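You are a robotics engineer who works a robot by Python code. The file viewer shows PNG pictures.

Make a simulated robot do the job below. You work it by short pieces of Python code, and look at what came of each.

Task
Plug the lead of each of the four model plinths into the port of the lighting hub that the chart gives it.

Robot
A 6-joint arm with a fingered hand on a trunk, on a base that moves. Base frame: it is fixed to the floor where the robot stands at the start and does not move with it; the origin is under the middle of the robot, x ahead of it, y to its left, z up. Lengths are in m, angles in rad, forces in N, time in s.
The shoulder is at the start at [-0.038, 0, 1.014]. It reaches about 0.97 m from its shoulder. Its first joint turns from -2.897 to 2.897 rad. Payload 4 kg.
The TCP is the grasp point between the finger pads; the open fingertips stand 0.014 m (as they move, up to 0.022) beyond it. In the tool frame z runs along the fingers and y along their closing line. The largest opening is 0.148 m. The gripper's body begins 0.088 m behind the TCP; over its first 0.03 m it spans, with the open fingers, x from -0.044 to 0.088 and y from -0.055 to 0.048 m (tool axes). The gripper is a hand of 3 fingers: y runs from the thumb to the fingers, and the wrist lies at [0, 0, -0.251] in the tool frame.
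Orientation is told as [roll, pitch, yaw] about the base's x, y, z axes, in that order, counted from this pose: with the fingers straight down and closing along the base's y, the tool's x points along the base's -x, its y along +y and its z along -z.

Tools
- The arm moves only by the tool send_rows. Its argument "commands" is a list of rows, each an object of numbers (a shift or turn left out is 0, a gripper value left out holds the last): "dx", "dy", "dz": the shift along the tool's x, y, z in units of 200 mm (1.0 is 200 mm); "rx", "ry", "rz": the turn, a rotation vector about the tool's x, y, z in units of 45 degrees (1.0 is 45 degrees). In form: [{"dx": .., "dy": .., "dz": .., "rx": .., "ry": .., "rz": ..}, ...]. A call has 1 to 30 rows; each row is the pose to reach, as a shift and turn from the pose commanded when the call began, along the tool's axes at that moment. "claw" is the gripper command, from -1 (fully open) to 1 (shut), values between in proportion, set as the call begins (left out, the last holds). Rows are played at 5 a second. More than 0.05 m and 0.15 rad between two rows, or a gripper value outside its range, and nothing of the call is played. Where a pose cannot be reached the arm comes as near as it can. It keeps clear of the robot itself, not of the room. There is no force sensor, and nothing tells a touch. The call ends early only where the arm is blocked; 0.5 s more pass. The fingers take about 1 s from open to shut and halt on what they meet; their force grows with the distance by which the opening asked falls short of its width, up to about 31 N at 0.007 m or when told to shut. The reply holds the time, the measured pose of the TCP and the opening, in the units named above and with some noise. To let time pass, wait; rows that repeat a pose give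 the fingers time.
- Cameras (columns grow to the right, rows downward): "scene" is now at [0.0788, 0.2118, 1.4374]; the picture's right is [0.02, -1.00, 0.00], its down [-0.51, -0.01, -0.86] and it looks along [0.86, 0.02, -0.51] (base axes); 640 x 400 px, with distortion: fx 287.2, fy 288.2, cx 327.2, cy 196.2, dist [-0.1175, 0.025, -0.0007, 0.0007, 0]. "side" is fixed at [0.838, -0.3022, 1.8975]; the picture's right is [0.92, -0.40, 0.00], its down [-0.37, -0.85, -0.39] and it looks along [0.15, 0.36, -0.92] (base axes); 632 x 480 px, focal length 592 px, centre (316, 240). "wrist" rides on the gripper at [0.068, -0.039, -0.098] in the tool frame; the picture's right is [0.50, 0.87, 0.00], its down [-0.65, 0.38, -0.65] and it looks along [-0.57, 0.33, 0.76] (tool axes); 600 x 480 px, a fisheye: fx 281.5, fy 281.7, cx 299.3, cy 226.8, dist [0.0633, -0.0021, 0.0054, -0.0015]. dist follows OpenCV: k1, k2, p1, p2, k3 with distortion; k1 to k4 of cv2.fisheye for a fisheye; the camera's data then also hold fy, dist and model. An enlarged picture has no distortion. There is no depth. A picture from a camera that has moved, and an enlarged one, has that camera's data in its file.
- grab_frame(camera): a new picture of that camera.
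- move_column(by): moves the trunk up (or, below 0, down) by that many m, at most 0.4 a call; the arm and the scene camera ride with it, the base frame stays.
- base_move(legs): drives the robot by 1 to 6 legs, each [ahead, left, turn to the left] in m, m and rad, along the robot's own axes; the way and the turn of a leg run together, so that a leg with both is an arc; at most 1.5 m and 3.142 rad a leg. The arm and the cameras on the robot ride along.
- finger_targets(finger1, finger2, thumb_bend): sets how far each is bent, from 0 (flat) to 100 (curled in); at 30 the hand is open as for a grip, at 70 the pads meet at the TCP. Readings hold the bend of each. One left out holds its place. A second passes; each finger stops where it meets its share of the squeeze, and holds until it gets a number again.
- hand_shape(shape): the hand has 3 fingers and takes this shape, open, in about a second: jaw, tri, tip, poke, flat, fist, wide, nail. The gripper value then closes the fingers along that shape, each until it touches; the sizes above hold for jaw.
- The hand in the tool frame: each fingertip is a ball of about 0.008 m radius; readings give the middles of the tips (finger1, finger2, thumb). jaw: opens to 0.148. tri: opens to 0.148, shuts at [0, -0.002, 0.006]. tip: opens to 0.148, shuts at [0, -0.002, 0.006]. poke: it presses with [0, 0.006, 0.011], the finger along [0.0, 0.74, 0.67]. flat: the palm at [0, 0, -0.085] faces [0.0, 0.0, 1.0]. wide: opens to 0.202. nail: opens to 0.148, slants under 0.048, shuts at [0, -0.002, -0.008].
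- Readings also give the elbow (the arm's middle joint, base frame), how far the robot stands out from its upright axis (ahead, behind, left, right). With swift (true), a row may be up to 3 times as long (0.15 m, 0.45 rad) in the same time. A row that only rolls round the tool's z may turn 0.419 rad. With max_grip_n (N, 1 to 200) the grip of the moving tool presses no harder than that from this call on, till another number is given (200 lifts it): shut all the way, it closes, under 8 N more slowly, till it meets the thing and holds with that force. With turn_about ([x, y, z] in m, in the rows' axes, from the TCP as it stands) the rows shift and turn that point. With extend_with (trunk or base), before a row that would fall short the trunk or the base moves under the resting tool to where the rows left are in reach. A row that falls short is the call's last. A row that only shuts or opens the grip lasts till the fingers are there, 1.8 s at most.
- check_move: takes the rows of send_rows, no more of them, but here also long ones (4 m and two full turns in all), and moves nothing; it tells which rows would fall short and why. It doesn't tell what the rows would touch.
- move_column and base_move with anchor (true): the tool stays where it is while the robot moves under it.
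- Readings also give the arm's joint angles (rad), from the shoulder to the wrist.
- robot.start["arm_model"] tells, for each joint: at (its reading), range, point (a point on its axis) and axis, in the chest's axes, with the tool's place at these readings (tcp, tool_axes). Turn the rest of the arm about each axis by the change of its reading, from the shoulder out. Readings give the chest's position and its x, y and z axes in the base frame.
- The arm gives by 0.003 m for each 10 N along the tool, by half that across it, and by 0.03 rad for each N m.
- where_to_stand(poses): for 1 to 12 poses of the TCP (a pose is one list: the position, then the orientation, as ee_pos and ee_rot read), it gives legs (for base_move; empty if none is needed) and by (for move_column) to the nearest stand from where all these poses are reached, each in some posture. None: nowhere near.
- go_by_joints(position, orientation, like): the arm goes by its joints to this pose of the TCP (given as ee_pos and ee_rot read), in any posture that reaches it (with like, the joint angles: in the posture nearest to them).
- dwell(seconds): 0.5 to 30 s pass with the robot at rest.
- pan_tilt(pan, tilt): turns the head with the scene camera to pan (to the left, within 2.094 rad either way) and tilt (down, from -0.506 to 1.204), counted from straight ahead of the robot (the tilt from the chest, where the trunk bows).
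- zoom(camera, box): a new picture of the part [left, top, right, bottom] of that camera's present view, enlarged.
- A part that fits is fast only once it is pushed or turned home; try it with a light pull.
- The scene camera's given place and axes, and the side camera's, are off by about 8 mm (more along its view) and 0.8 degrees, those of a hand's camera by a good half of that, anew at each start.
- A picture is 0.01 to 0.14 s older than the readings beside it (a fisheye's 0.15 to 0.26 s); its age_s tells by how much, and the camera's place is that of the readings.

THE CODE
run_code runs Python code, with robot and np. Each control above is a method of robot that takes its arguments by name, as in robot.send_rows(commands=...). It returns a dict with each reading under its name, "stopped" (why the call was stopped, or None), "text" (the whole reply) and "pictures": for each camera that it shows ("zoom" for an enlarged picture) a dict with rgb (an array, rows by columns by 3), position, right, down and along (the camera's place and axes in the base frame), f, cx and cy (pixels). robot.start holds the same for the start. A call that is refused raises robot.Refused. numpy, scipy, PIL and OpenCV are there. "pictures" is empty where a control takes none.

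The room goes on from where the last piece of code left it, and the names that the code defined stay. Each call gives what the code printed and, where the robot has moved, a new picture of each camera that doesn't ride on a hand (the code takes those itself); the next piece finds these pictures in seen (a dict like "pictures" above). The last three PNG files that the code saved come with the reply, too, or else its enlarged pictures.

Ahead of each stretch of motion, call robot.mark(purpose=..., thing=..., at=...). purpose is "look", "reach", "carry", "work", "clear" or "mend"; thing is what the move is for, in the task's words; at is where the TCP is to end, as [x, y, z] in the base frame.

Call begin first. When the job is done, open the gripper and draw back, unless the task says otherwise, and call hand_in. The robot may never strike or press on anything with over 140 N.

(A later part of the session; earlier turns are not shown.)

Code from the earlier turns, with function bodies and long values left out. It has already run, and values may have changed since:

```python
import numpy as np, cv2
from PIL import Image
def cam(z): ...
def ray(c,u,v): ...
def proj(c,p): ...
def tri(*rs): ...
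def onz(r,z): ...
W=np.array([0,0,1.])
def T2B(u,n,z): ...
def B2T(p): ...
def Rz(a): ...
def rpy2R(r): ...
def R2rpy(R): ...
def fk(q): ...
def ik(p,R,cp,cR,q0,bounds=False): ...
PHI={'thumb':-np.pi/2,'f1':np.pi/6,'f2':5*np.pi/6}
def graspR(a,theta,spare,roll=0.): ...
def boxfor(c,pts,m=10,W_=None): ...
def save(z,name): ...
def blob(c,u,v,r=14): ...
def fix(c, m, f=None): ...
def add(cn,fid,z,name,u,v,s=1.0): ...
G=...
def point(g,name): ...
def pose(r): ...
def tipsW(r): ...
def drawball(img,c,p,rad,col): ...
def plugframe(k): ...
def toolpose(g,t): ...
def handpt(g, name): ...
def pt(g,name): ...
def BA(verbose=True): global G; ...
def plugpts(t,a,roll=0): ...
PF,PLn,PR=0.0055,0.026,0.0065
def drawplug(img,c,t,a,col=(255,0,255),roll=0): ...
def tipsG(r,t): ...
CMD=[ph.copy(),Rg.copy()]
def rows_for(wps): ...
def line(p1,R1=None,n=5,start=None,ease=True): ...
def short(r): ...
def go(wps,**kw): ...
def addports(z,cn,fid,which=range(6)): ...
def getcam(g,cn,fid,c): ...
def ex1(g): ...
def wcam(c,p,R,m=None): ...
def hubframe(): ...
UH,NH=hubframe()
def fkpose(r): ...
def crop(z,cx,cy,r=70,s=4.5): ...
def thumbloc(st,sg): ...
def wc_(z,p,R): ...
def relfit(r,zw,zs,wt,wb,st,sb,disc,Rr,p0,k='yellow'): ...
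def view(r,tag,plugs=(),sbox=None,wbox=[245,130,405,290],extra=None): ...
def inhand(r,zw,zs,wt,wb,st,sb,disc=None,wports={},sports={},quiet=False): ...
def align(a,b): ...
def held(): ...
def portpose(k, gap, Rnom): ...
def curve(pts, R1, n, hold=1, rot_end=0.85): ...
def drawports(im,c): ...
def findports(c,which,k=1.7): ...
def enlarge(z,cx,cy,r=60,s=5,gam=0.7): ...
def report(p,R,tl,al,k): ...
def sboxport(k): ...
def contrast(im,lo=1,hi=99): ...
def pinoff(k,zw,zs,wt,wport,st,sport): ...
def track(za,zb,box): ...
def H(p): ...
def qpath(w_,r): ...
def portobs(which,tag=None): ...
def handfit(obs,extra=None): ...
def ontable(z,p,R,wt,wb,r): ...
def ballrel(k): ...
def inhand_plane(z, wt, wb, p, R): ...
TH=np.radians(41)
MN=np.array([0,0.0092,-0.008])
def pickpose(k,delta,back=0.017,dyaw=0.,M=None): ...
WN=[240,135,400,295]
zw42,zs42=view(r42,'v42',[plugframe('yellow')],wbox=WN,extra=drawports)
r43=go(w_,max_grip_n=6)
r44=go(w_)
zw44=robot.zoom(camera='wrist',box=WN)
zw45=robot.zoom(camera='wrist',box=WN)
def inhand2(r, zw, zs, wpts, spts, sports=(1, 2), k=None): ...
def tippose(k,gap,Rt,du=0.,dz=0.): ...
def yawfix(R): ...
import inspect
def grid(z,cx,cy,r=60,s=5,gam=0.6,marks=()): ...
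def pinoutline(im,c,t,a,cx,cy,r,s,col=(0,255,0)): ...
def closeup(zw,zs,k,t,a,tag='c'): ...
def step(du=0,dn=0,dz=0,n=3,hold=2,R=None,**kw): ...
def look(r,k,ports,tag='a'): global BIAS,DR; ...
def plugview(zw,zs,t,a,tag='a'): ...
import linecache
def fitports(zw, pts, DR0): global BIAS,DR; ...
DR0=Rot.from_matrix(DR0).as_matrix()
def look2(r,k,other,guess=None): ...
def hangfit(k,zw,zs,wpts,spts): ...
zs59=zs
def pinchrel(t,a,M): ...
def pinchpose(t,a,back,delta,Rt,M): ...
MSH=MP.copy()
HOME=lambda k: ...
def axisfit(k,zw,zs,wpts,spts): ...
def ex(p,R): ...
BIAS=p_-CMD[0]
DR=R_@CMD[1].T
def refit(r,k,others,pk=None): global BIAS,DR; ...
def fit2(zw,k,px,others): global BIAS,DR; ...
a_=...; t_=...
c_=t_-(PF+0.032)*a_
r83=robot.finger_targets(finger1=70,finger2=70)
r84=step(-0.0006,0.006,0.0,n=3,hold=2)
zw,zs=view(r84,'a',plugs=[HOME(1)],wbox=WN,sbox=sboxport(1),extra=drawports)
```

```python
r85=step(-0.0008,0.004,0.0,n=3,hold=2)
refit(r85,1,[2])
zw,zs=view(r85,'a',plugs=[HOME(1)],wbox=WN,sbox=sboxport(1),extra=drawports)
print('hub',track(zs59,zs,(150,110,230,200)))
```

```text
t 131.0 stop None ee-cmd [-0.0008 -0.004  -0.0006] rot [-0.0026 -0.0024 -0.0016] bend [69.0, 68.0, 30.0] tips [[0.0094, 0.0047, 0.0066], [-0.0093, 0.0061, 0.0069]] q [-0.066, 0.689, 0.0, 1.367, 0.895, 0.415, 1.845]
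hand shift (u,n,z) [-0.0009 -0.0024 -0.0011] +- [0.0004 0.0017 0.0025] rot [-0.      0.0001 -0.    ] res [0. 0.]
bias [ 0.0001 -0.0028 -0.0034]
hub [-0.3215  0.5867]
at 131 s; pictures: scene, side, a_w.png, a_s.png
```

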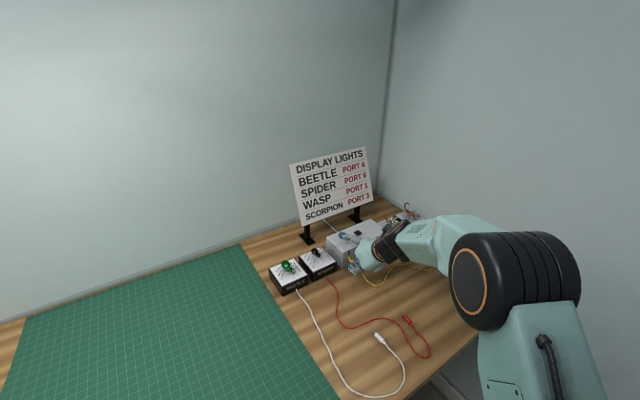

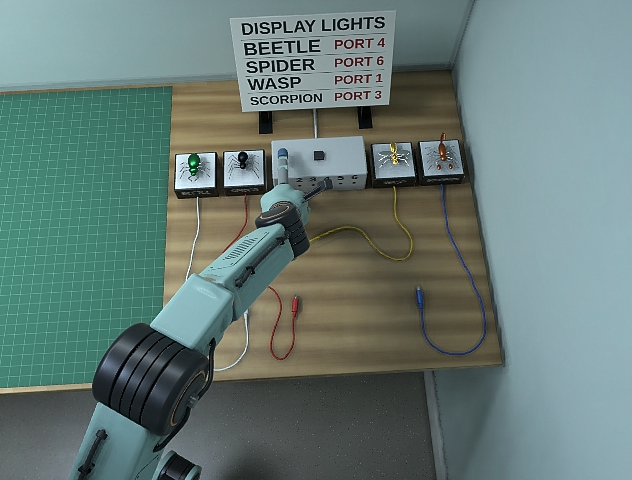

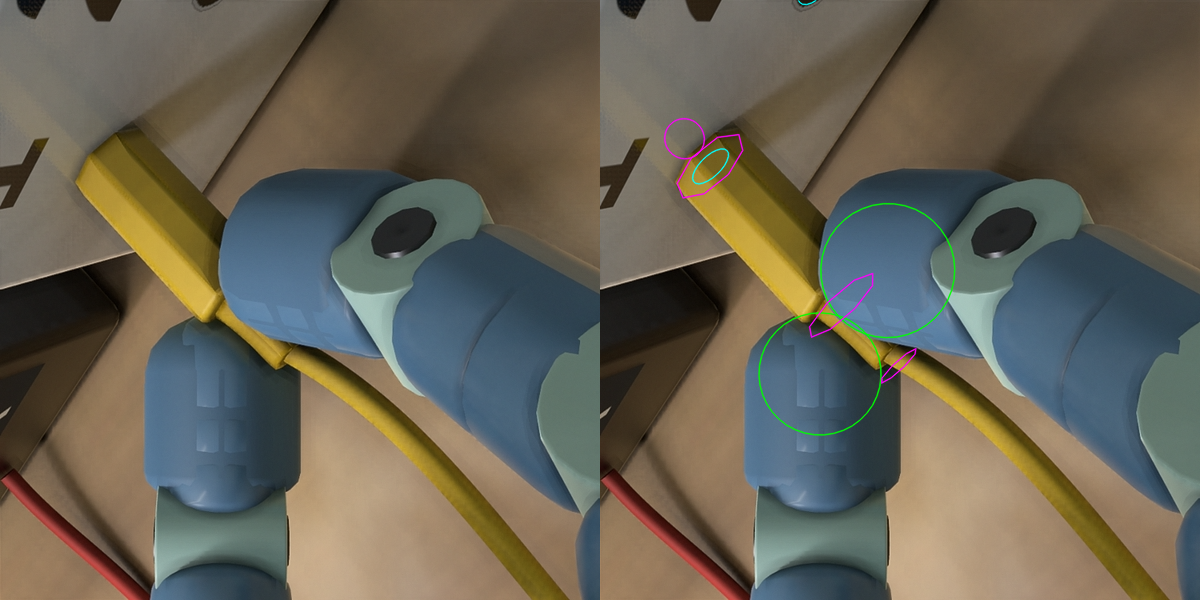

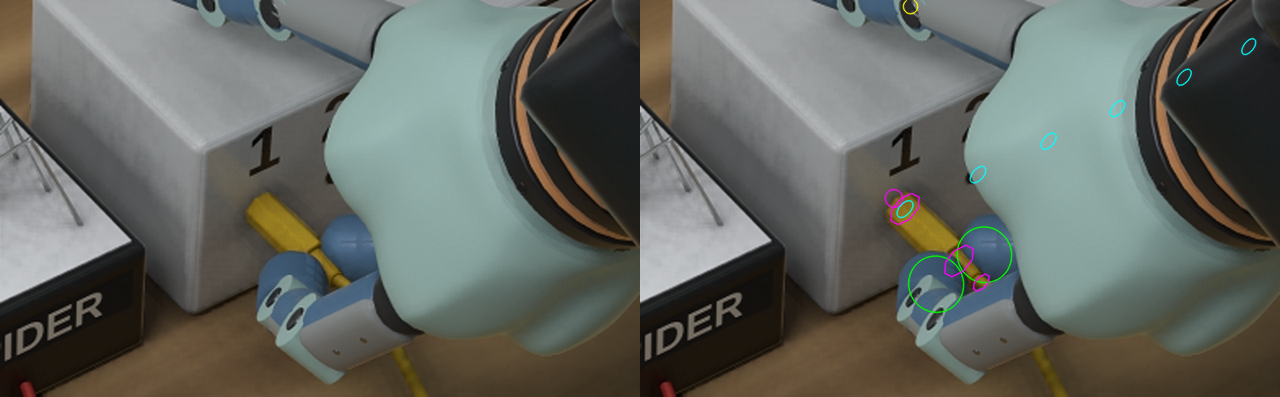

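```python
zh=robot.zoom(camera='side',box=[160,110,480,230]);save(zh,'lit.png')
robot.mark(purpose='work',thing='plug of the Wasp lead (yellow), light pull to check',at=[float(x) for x in CMD[0]-0.008*NH])
r86=step(0,-0.008,0.0,n=3,hold=2)
zw,zs=view(r86,'a',plugs=[HOME(1)],wbox=WN,sbox=sboxport(1),extra=drawports)
print('hub',track(zs59,zs,(150,110,230,200)))
zh=robot.zoom(camera='side',box=[160,110,480,230]);save(zh,'lit.png')
```

```text
t 132.1 stop None ee-cmd [ 0.0011 -0.      0.0004] rot [ 0.0008 -0.0046 -0.0006] bend [69.0, 67.0, 30.0] tips [[0.0073, 0.0032, 0.0071], [-0.0114, 0.0049, 0.0065]] q [-0.061, 0.681, 0.0, 1.386, 0.93, 0.41, 1.806]
hub [1.6881 0.47  ]
at 132 s; pictures: scene, side, a_w.png, a_s.png, lit.png
```

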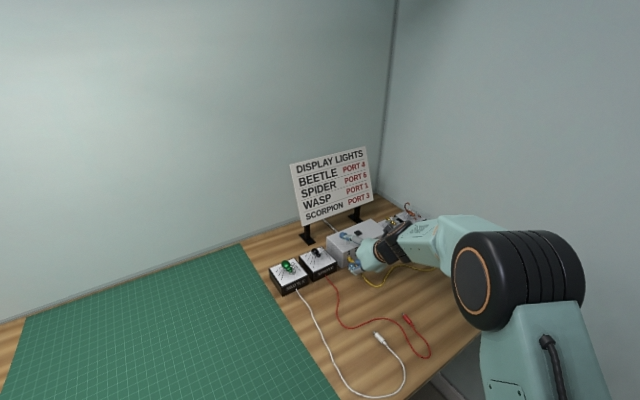

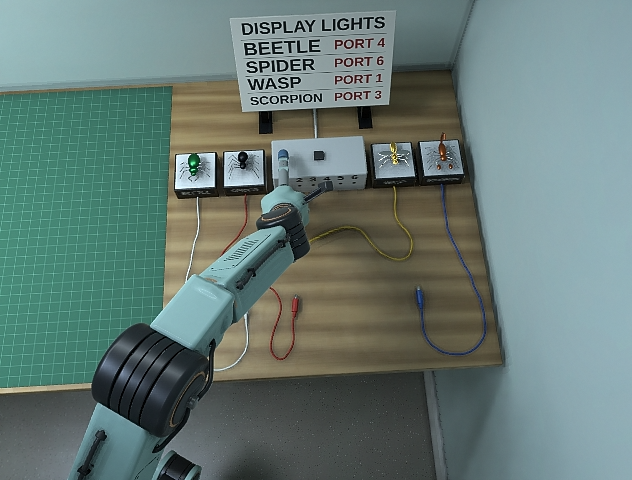

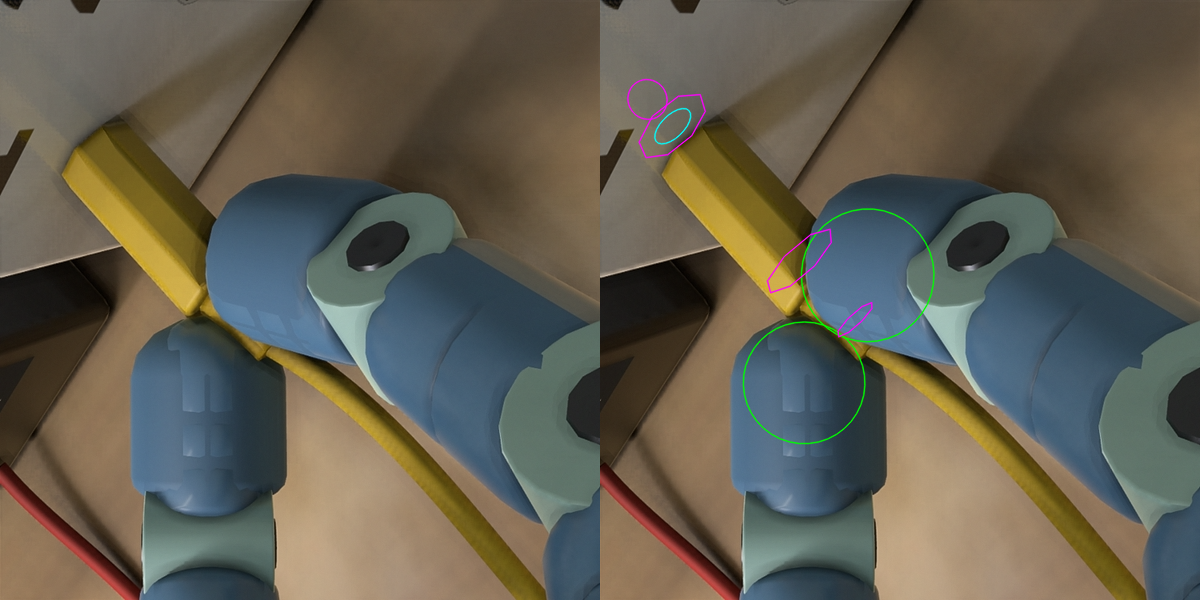

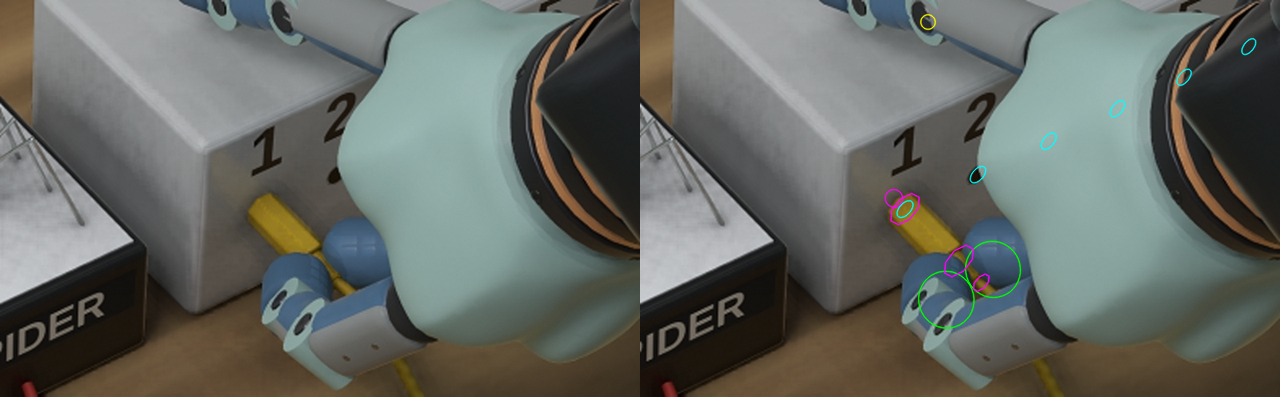

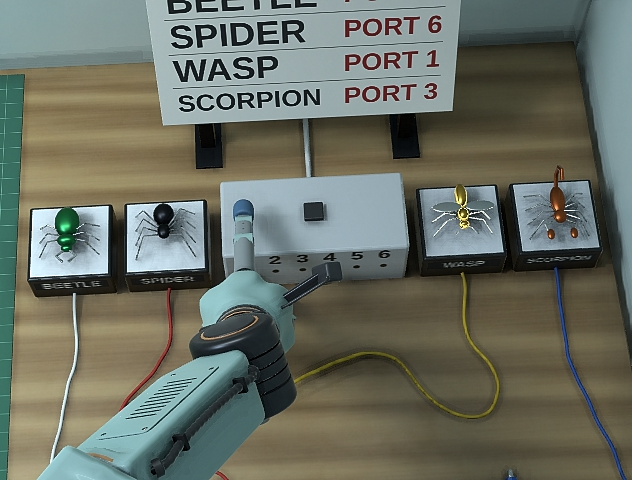

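```python
r87=step(0,-0.0035,-0.0005,n=2,hold=2)
zw,zs=view(r87,'a',plugs=[],wbox=WN,sbox=sboxport(1))
print('hub',track(zs59,zs,(150,110,230,200)))
zh=robot.zoom(camera='side',box=[360,120,480,210]);save(zh,'lit.png')
```

```text
t 133.0 stop None ee-cmd [0.0017 0.0005 0.002 ] rot [ 0.0011 -0.0069  0.0004] bend [71.0, 68.0, 30.0] tips [[0.0052, 0.0012, 0.0055], [-0.0104, 0.004, 0.0069]] q [-0.058, 0.674, 0.0, 1.4, 0.946, 0.408, 1.787]
hub [2.0033 0.3812]
at 133 s; pictures: scene, side, a_w.png, a_s.png, lit.png
```

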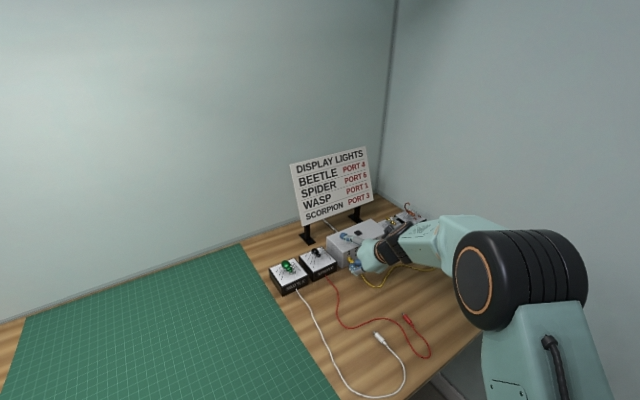

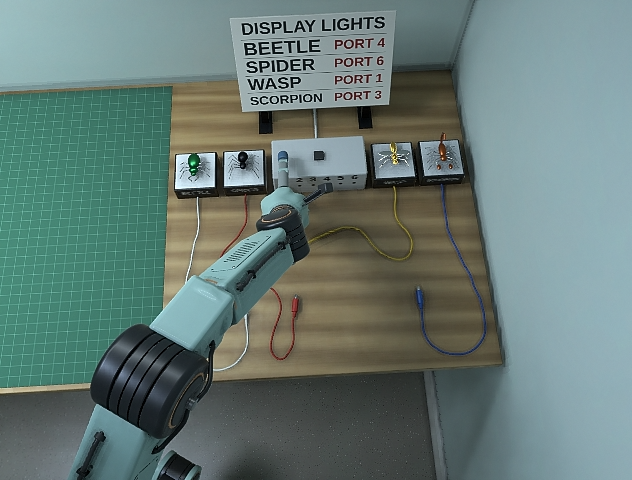

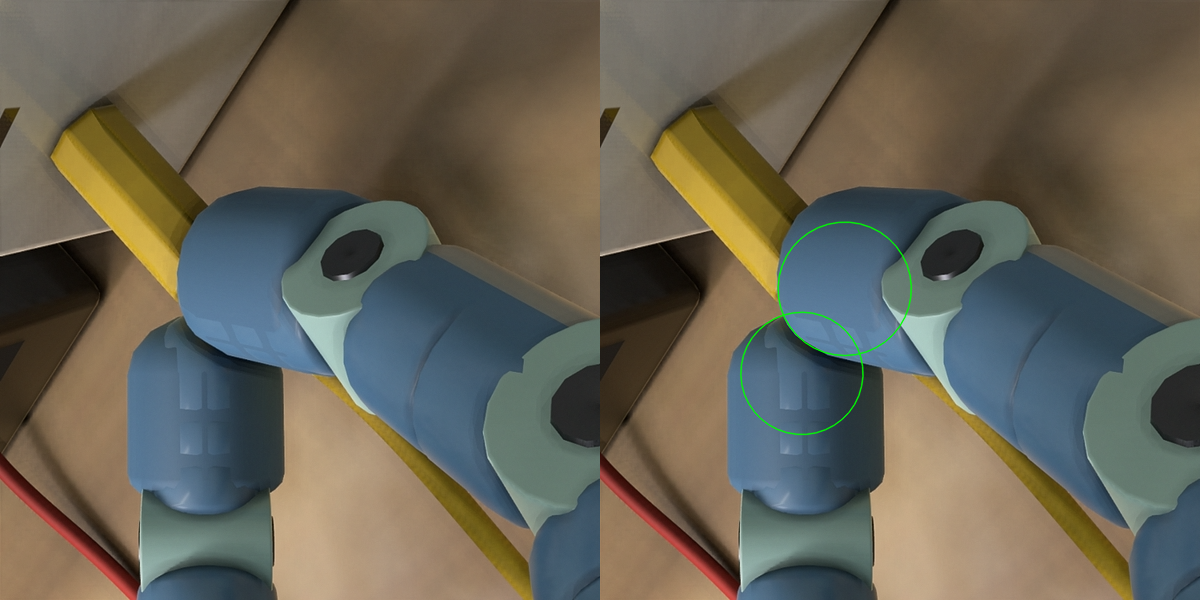

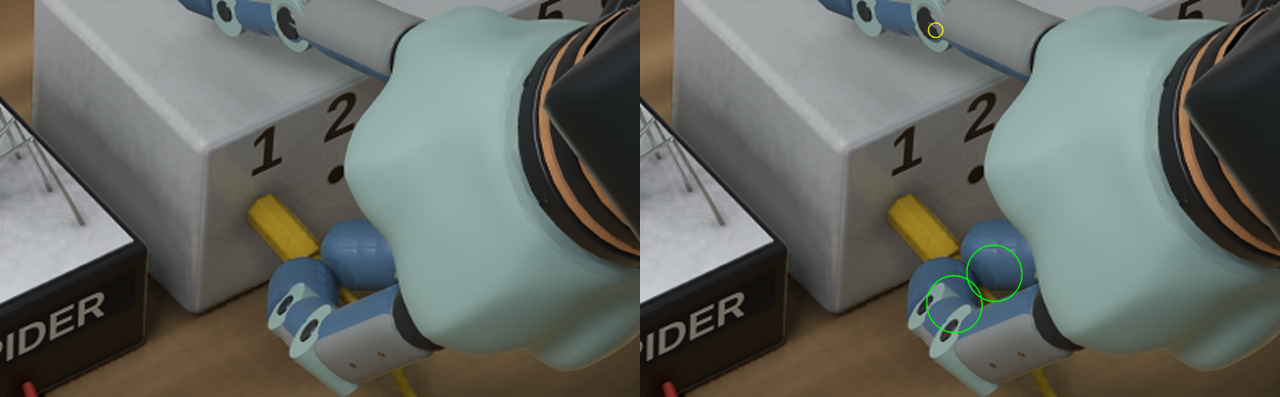

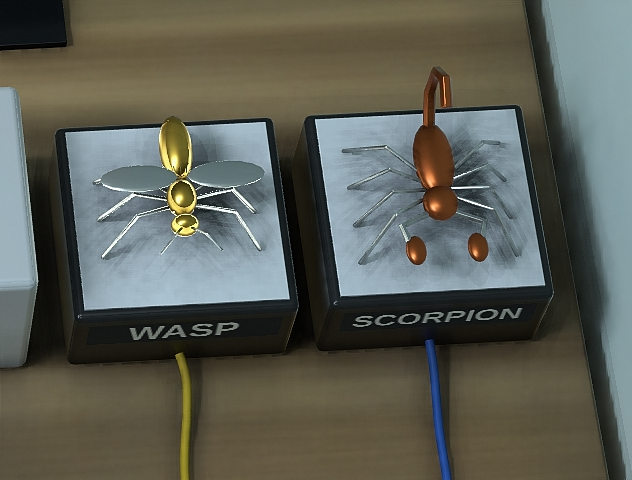

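```python
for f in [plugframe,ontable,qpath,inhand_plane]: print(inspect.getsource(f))
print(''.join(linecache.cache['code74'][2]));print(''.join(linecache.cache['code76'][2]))
ims=[]
for k in ['red','white','blue']:
    t_,a_=plugframe(k);c0=getcam(G,'side','side',cam(robot.grab_frame(camera='side')));x=proj(c0,t_-0.02*a_)
    z=robot.zoom(camera='side',box=[int(x[0]-40),int(x[1]-30),int(x[0]+40),int(x[1]+30)]);c=getcam(G,'side','side',cam(z));im=c['rgb'].copy();drawplug(im,c,t_,a_);ims.append(im)
    print(k,H(t_),np.degrees(np.arctan2(-a_@UH,a_@NH)))
Image.fromarray(np.hstack(ims)).save('o.png')
```

```text
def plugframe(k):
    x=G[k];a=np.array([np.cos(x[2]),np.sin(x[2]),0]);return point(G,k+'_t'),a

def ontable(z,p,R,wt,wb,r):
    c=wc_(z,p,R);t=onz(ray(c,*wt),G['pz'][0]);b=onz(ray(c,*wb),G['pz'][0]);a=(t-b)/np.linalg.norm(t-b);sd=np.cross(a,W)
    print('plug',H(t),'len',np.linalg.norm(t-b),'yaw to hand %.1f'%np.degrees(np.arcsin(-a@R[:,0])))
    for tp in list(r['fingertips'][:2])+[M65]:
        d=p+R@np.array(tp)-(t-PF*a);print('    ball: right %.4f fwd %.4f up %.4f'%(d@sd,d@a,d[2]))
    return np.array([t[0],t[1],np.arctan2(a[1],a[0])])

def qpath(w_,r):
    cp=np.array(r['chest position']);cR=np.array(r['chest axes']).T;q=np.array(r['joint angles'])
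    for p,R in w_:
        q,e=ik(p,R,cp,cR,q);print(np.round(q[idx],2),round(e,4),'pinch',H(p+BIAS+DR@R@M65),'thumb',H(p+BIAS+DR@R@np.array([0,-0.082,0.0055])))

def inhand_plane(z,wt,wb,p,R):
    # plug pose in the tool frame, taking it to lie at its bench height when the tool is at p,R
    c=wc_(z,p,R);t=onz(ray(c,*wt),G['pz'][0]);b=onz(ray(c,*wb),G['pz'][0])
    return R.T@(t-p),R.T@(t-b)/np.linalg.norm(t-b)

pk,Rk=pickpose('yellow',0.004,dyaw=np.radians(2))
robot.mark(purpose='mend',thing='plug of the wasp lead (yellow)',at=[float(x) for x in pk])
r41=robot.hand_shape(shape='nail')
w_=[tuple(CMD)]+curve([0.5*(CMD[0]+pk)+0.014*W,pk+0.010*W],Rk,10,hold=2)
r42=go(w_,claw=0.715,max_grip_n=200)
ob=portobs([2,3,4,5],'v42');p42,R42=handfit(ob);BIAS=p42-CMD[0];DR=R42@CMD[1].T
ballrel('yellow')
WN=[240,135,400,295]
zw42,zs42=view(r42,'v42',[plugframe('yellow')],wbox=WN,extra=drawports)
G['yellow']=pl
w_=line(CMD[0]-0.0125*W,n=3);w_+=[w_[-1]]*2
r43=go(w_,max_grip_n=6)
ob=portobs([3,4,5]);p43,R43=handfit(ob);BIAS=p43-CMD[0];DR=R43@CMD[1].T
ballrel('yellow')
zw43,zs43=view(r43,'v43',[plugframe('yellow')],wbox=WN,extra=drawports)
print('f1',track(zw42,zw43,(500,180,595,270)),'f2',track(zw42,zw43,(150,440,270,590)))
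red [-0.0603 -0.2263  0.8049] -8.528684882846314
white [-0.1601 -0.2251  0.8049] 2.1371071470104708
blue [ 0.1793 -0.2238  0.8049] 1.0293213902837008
at 133 s; pictures: o.png
```

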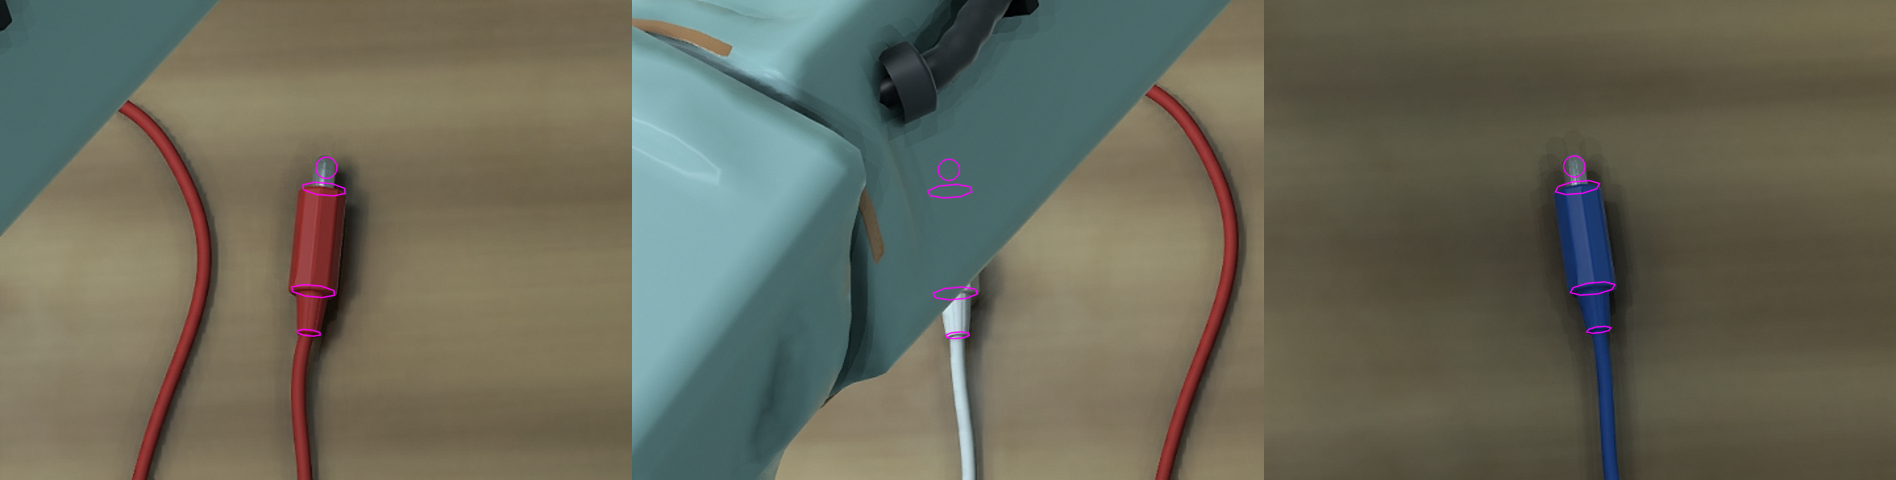

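```python
print({k:G[k] for k in ['td','tm','d60','m60','d63','m63']},PHI)
print(r43['fingertips'],r44['fingertips'] if 'r44' in globals() else None)
def disc(z,px,b,f='f1'):
    c=wc_(z,np.zeros(3),np.eye(3));o,d=ray(c,*px);ph=PHI[f];er=np.array([np.cos(ph),np.sin(ph),0]);en=np.array([-np.sin(ph),np.cos(ph),0])
    s=np.sign((o@en));lam=(s*b-o@en)/(d@en);P=o+lam*d;return np.round([P@er,P[2]],4)
Image.fromarray(np.hstack([cam(zw44)['rgb'],cam(zw45)['rgb']])).save('o.png')
print(list(PHI))
```

```text
{'td': array([ 0.0746, -0.0159,  0.0088]), 'tm': array([ 0.0675, -0.0482,  0.0095]), 'd60': array([ 0.0424, -0.0097,  0.0088]), 'm60': array([ 0.0537, -0.0423,  0.0101]), 'd63': array([ 0.0373, -0.0085,  0.0084]), 'm63': array([ 0.0503, -0.0395,  0.0083])} {'thumb': -1.5707963267948966, 'f1': 0.5235987755982988, 'f2': 2.6179938779914944}
[[0.0158, 0.0096, -0.0078], [-0.0158, 0.0087, -0.0081], [0.0003, -0.02, -0.0077]] [[0.0168, 0.008, -0.0078], [-0.0158, 0.0087, -0.0081], [0.0003, -0.02, -0.0077]]
['thumb', 'f1', 'f2']
at 133 s; pictures: o.png
```

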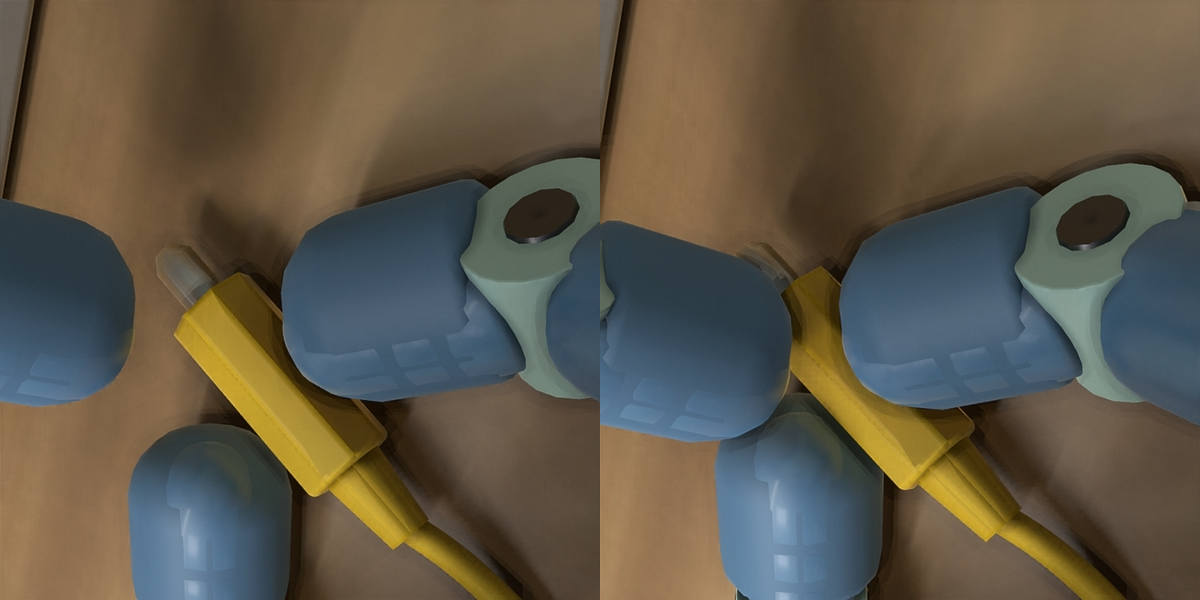

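```python
for z,px in ((zw44,(541,216)),(zw45,(492,223))):
    r_,z_=disc(z,px,0.0087);print('distal joint r,z',r_,z_)
    for th in (41,38,35):
        d=np.array([r_*0.866,r_*0.5,z_])-np.array([0,0.0092,-0.008]);t=np.radians(th)
        print('  lean',th,'out %.4f back %.4f up %.4f'%(d[0],d[1]*np.cos(t)-d[2]*np.sin(t),-d[1]*np.sin(t)-d[2]*np.cos(t)))
DR=DR0.copy();BIAS=np.c_[UH,NH,W]@np.array([0.0003,0.0005,-0.001])
pk,Rk=pickpose('red',0.004,back=0.018)
w_=curve([CMD[0]+0.02*W-0.012*NH,0.5*(CMD[0]+pk)+0.035*W,pk+0.016*W],Rk,10,hold=0)
qpath(w_+[(pk,Rk)],r87);print(TH)
```

```text
distal joint r,z 0.0393 -0.0144
  lean 41 out 0.0340 back 0.0121 up -0.0020
  lean 38 out 0.0340 back 0.0122 up -0.0014
  lean 35 out 0.0340 back 0.0122 up -0.0008
distal joint r,z 0.0351 -0.0124
  lean 41 out 0.0304 back 0.0092 up -0.0022
  lean 38 out 0.0304 back 0.0093 up -0.0017
  lean 35 out 0.0304 back 0.0094 up -0.0012
[-0.06  0.65  1.42  0.93  0.41  1.8 ] 0.0 pinch [-0.0712 -0.0528  0.8523] thumb [-0.0711  0.0254  0.9012]
[-0.05  0.61  1.46  0.94  0.4   1.8 ] 0.0 pinch [-0.0714 -0.0627  0.8627] thumb [-0.0701  0.0154  0.9117]
[-0.03  0.57  1.55  1.04  0.38  1.7 ] 0.0 pinch [-0.0709 -0.0831  0.8625] thumb [-0.0681 -0.005   0.9116]
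[-0.01  0.51  1.66  1.19  0.36  1.54] 0.0 pinch [-0.0694 -0.1136  0.8619] thumb [-0.0647 -0.0358  0.9111]
[0.03 0.46 1.78 1.36 0.35 1.36] 0.0 pinch [-0.0678 -0.1468  0.8609] thumb [-0.0611 -0.0692  0.9102]
[0.06 0.42 1.88 1.52 0.35 1.19] 0.0 pinch [-0.0666 -0.1764  0.8568] thumb [-0.058  -0.0991  0.9063]
[0.09 0.4  1.96 1.69 0.37 1.01] 0.0 pinch [-0.0657 -0.2034  0.8479] thumb [-0.0552 -0.1264  0.8974]
[0.12 0.39 2.03 1.82 0.39 0.86] 0.0 pinch [-0.0648 -0.2259  0.8376] thumb [-0.0533 -0.149   0.8872]
[0.15 0.39 2.07 1.88 0.42 0.77] 0.0 pinch [-0.0641 -0.2419  0.8292] thumb [-0.0526 -0.165   0.8788]
[0.16 0.39 2.08 1.91 0.43 0.73] 0.0 pinch [-0.0638 -0.2496  0.8249] thumb [-0.0523 -0.1728  0.8746]
[0.16 0.43 2.08 1.98 0.45 0.65] 0.0 pinch [-0.0638 -0.2496  0.8089] thumb [-0.0523 -0.1728  0.8586]
0.7155849933176751
at 133 s; pictures: none, as the robot has not moved
```

```python
def pickpose2(k,delta,back,th,roll=0.,dyaw=0.):
    t_,a_=plugframe(k);Rt=graspR(Rz(dyaw)@a_,np.radians(th),'thumb',np.radians(roll))
    return t_-(PF+back)*a_+delta*W-Rt@MN-BIAS,DR.T@Rt
pk,Rk=pickpose2('red',0.004,0.021,33,3)
pc=CMD[0]+0.028*W-0.055*NH
w1=curve([CMD[0]+0.010*W-0.008*NH,pc],CMD[1],5,hold=0)
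C0=[CMD[0].copy(),CMD[1].copy()];CMD[0]=pc
w2=curve([0.5*(pc+pk)+0.022*W,pk+0.012*W],Rk,9,hold=2);CMD[0],CMD[1]=C0
qpath(w1+w2+[(pk,Rk)],r87)
```

```text
[-0.05  0.65  1.42  0.95  0.41  1.78] 0.0 pinch [-0.0711 -0.0534  0.8492] thumb [-0.0715  0.0248  0.898 ]
[-0.04  0.62  1.46  0.97  0.42  1.76] 0.0 pinch [-0.0711 -0.0645  0.8579] thumb [-0.0715  0.0137  0.9067]
[-0.03  0.58  1.52  1.    0.42  1.71] 0.0 pinch [-0.0711 -0.0799  0.8659] thumb [-0.0715 -0.0017  0.9148]
[-0.01  0.54  1.58  1.05  0.42  1.65] 0.0 pinch [-0.0711 -0.0955  0.8701] thumb [-0.0715 -0.0173  0.9189]
[-0.    0.52  1.61  1.08  0.42  1.61] 0.0 pinch [-0.0711 -0.104   0.8708] thumb [-0.0715 -0.0258  0.9196]
[0.   0.51 1.63 1.09 0.42 1.61] 0.0 pinch [-0.0708 -0.1116  0.8707] thumb [-0.0704 -0.0331  0.919 ]
[0.02 0.49 1.67 1.09 0.41 1.6 ] 0.0 pinch [-0.0701 -0.1272  0.8699] thumb [-0.068  -0.0481  0.9171]
[0.03 0.46 1.73 1.11 0.41 1.59] 0.0 pinch [-0.0691 -0.148   0.8674] thumb [-0.0648 -0.068   0.9131]
[0.06 0.43 1.79 1.12 0.4  1.58] 0.0 pinch [-0.0681 -0.1713  0.8633] thumb [-0.0612 -0.0905  0.9071]
[0.08 0.41 1.85 1.14 0.4  1.56] 0.0 pinch [-0.0671 -0.1946  0.8572] thumb [-0.0574 -0.113   0.899 ]
[0.1  0.4  1.9  1.18 0.39 1.53] 0.0 pinch [-0.0661 -0.2161  0.847 ] thumb [-0.0538 -0.1339  0.8869]
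[0.12 0.39 1.94 1.22 0.38 1.48] 0.0 pinch [-0.0653 -0.2339  0.8355] thumb [-0.0509 -0.1513  0.8738]
[0.14 0.4  1.97 1.31 0.38 1.36] 0.0 pinch [-0.0646 -0.2466  0.8259] thumb [-0.0502 -0.164   0.8642]
[0.15 0.4  1.99 1.36 0.38 1.31] 0.0 pinch [-0.0643 -0.2526  0.8209] thumb [-0.0498 -0.1699  0.8592]
[0.15 0.4  1.99 1.36 0.38 1.31] 0.0 pinch [-0.0643 -0.2526  0.8209] thumb [-0.0498 -0.1699  0.8592]
[0.15 0.4  1.99 1.36 0.38 1.31] 0.0 pinch [-0.0643 -0.2526  0.8209] thumb [-0.0498 -0.1699  0.8592]
[0.15 0.43 1.99 1.42 0.38 1.24] 0.0 pinch [-0.0643 -0.2526  0.8089] thumb [-0.0498 -0.1699  0.8472]
at 133 s; pictures: none, as the robot has not moved
```

```python
robot.mark(purpose='clear',thing='plug of the Wasp lead (yellow), seated in port 1',at=[float(x) for x in pc])
r88=robot.finger_targets(finger1=63,finger2=63)
r89=go(w1)
robot.mark(purpose='reach',thing='plug of the Spider lead (red)',at=[float(x) for x in pk])
r90=go(w2,claw=0.715,max_grip_n=200);print(r90['shape'],r90['fingertips'])
zw,zs=view(r90,'a',[plugframe('red')],wbox=WN)
w90=robot.grab_frame(camera='wrist');save(w90,'wr.png')
```

```text
t 135.4 stop None ee-cmd [ 0.0005  0.0004 -0.0002] rot [ 0.0008 -0.0046  0.0004] bend [63.0, 63.0, 30.0] tips [[0.0182, 0.0111, 0.0061], [-0.0171, 0.0098, 0.0068]] q [-0.005, 0.525, 0.0, 1.607, 1.093, 0.415, 1.597]
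t 138.1 stop None ee-cmd [-0.0012  0.0005 -0.0003] rot [-0.0032  0.0009 -0.0018] bend [79.0, 79.0, 35.0] tips [[0.0061, -0.003, -0.0168], [-0.0061, -0.0028, -0.0176]] q [0.147, 0.401, 0.0, 1.988, 1.346, 0.377, 1.325]
nail [[0.0061, -0.003, -0.0168], [-0.0061, -0.0028, -0.0176], [-0.0001, -0.0402, 0.0083]]
at 139 s; pictures: scene, side, a_w.png, a_s.png, wr.png
```

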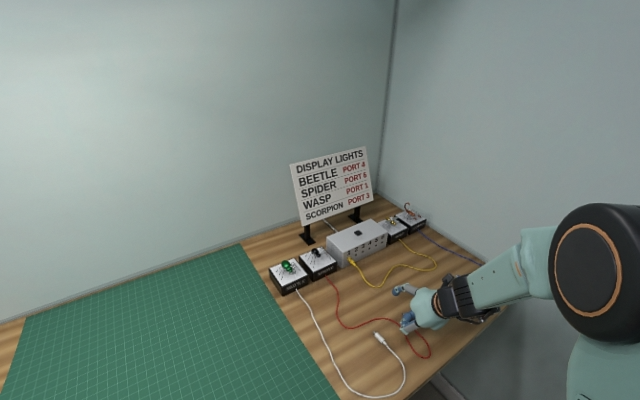

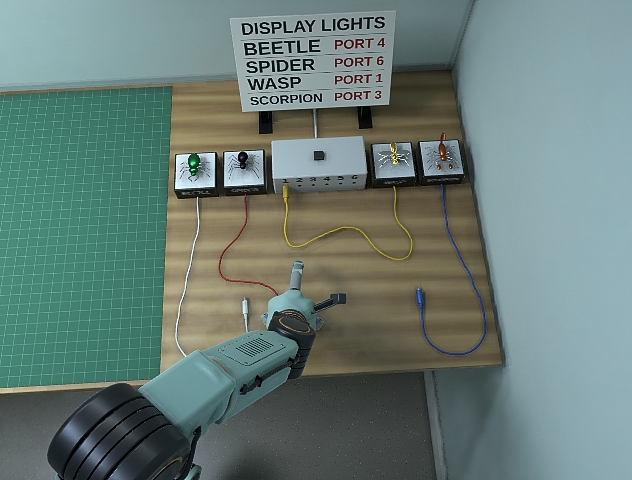

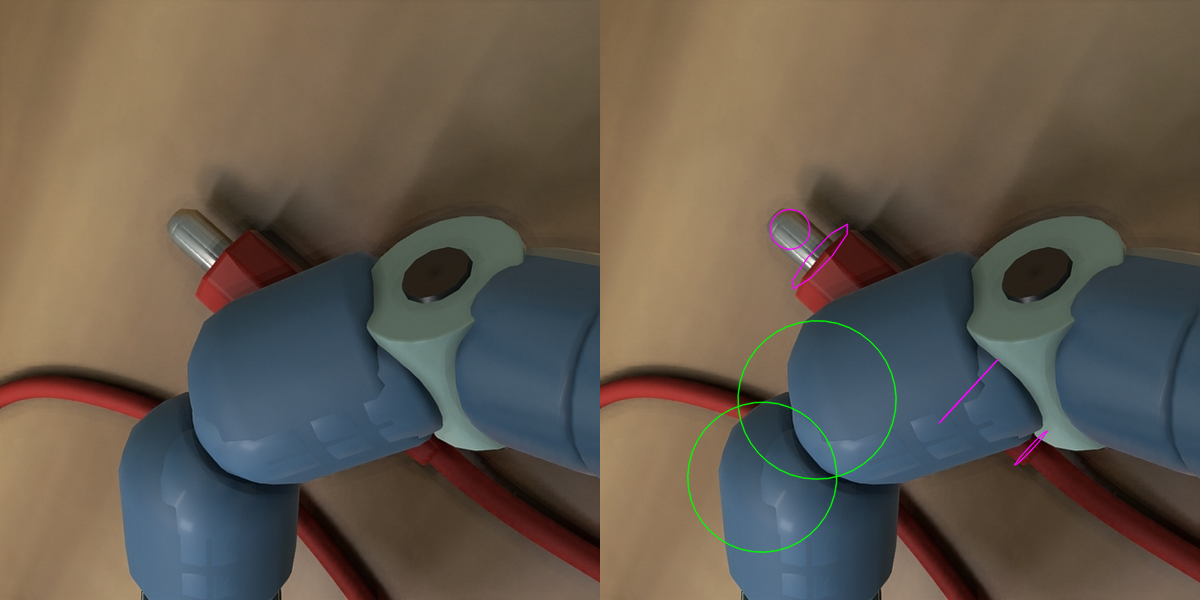

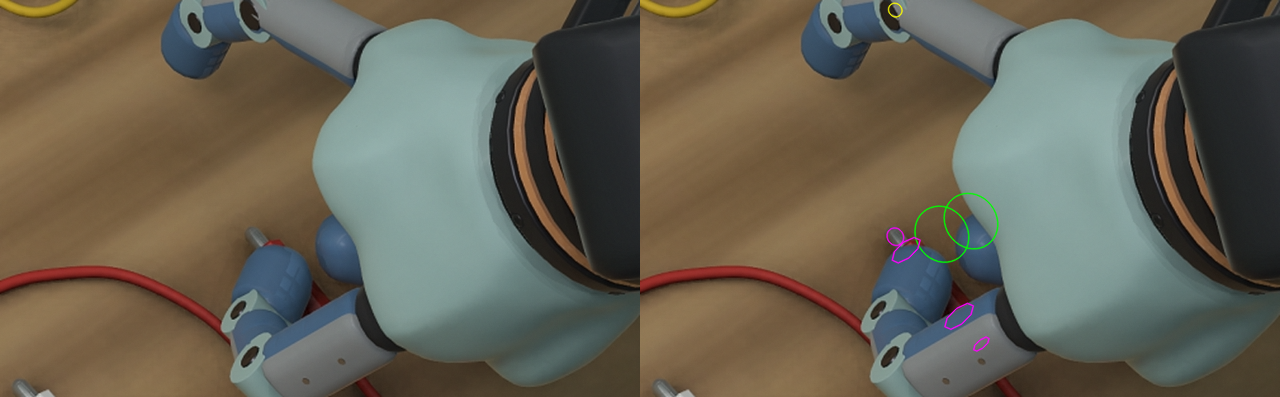

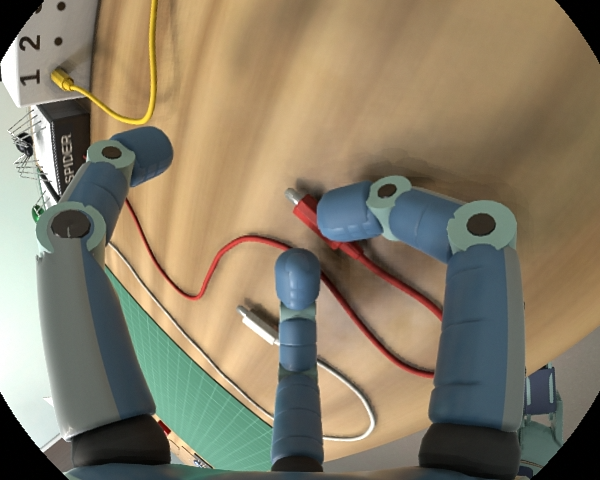

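```python
w=robot.grab_frame(camera='wrist');save(w,'wr.png');print(w['text'],{k:v for k,v in w.items() if k not in('pictures','text')})
zw,zs=view(r90,'a',[plugframe('red')],wbox=WN)
```

```text
taken {'stopped': None, 'taken': ''}
at 141 s; pictures: wr.png, a_w.png, a_s.png
```

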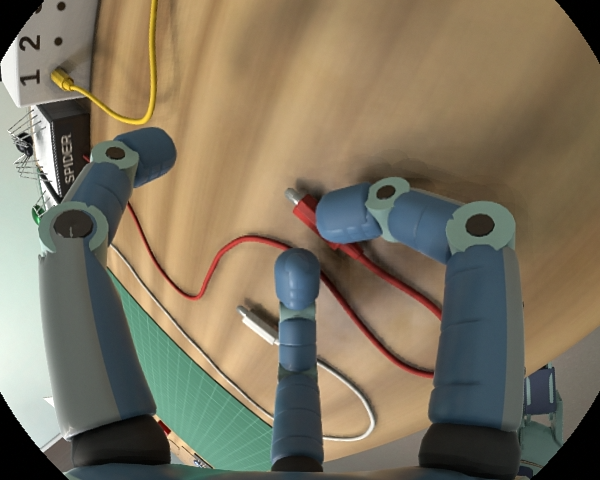

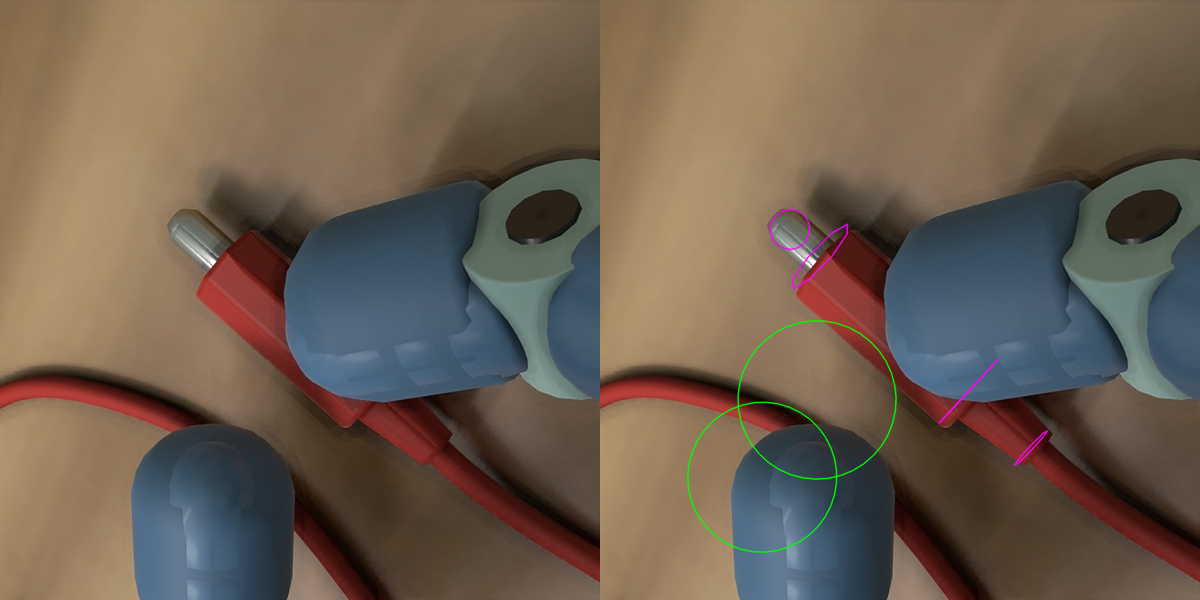

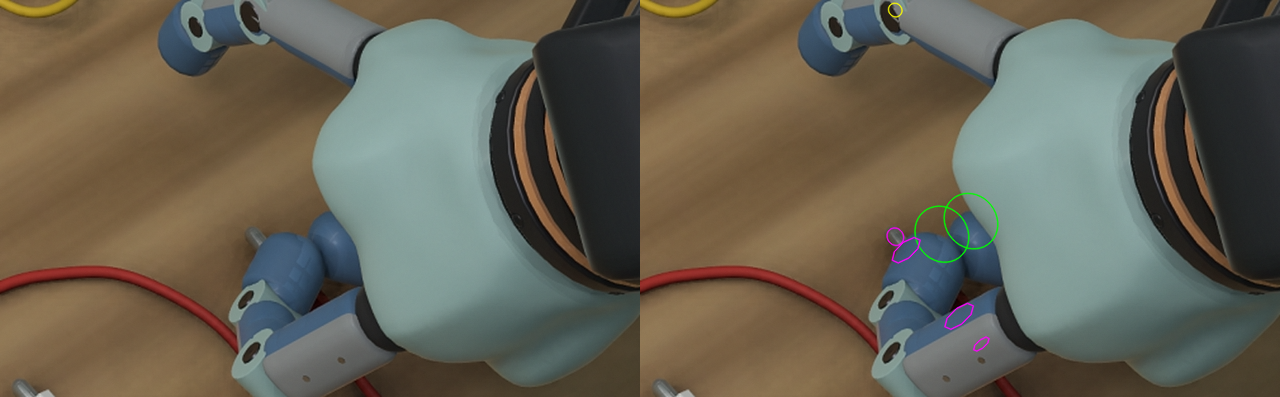

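```python
robot.mark(purpose='mend',thing='hand shape for the plug of the Spider lead (red)',at=[float(x) for x in CMD[0]+0.03*W])
r91=go(line(CMD[0]+0.030*W,n=3),claw=0.3)
r92=robot.hand_shape(shape='nail');print(r92['fingertips'])
robot.mark(purpose='reach',thing='plug of the Spider lead (red)',at=[float(x) for x in pk])
w_=[tuple(CMD)]*2+line(pk+0.012*W,n=5);w_+=[w_[-1]]*2
r93=go(w_,claw=0.715,max_grip_n=200);print(r93['shape'],r93['fingertips'])
ob=portobs([2,3]);p_,R_=handfit(ob)
zw,zs=view(r93,'a',[plugframe('red')],wbox=WN)
print('f1',track(zw42,zw,(500,180,595,270)),'f2',track(zw42,zw,(150,440,270,590)))
```

```text
t 142.4 stop None ee-cmd [ 0.0024 -0.0018  0.0004] rot [-0.0032  0.0009 -0.0018] bend [59.0, 59.0, 44.0] tips [[0.0292, 0.0176, -0.0067], [-0.0286, 0.0176, -0.0063]] q [0.155, 0.34, 0.0, 1.979, 1.182, 0.403, 1.494]
[[0.0715, 0.0412, 0.0048], [-0.0709, 0.0404, 0.0061], [-0.0004, -0.081, 0.0064]]
t 147.5 stop None ee-cmd [-0.0013  0.0013 -0.0003] rot [-0.0032  0.0009 -0.0018] bend [70.0, 70.0, 57.0] tips [[0.0157, 0.0094, -0.0085], [-0.0165, 0.0083, -0.0083]] q [0.145, 0.4, 0.0, 1.991, 1.349, 0.377, 1.321]
nail [[0.0157, 0.0094, -0.0085], [-0.0165, 0.0083, -0.0083], [-0.0002, -0.0189, -0.0078]]
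hand shift (u,n,z) [-0.0005 -0.0006 -0.0019] +- [0.0008 0.0029 0.001 ] rot [-0.0004  0.0002  0.0001] res [ 0. -0.]
f1 [-3.0886  1.7699] f2 [-5.7719  2.077 ]
at 148 s; pictures: scene, side, a_w.png, a_s.png
```

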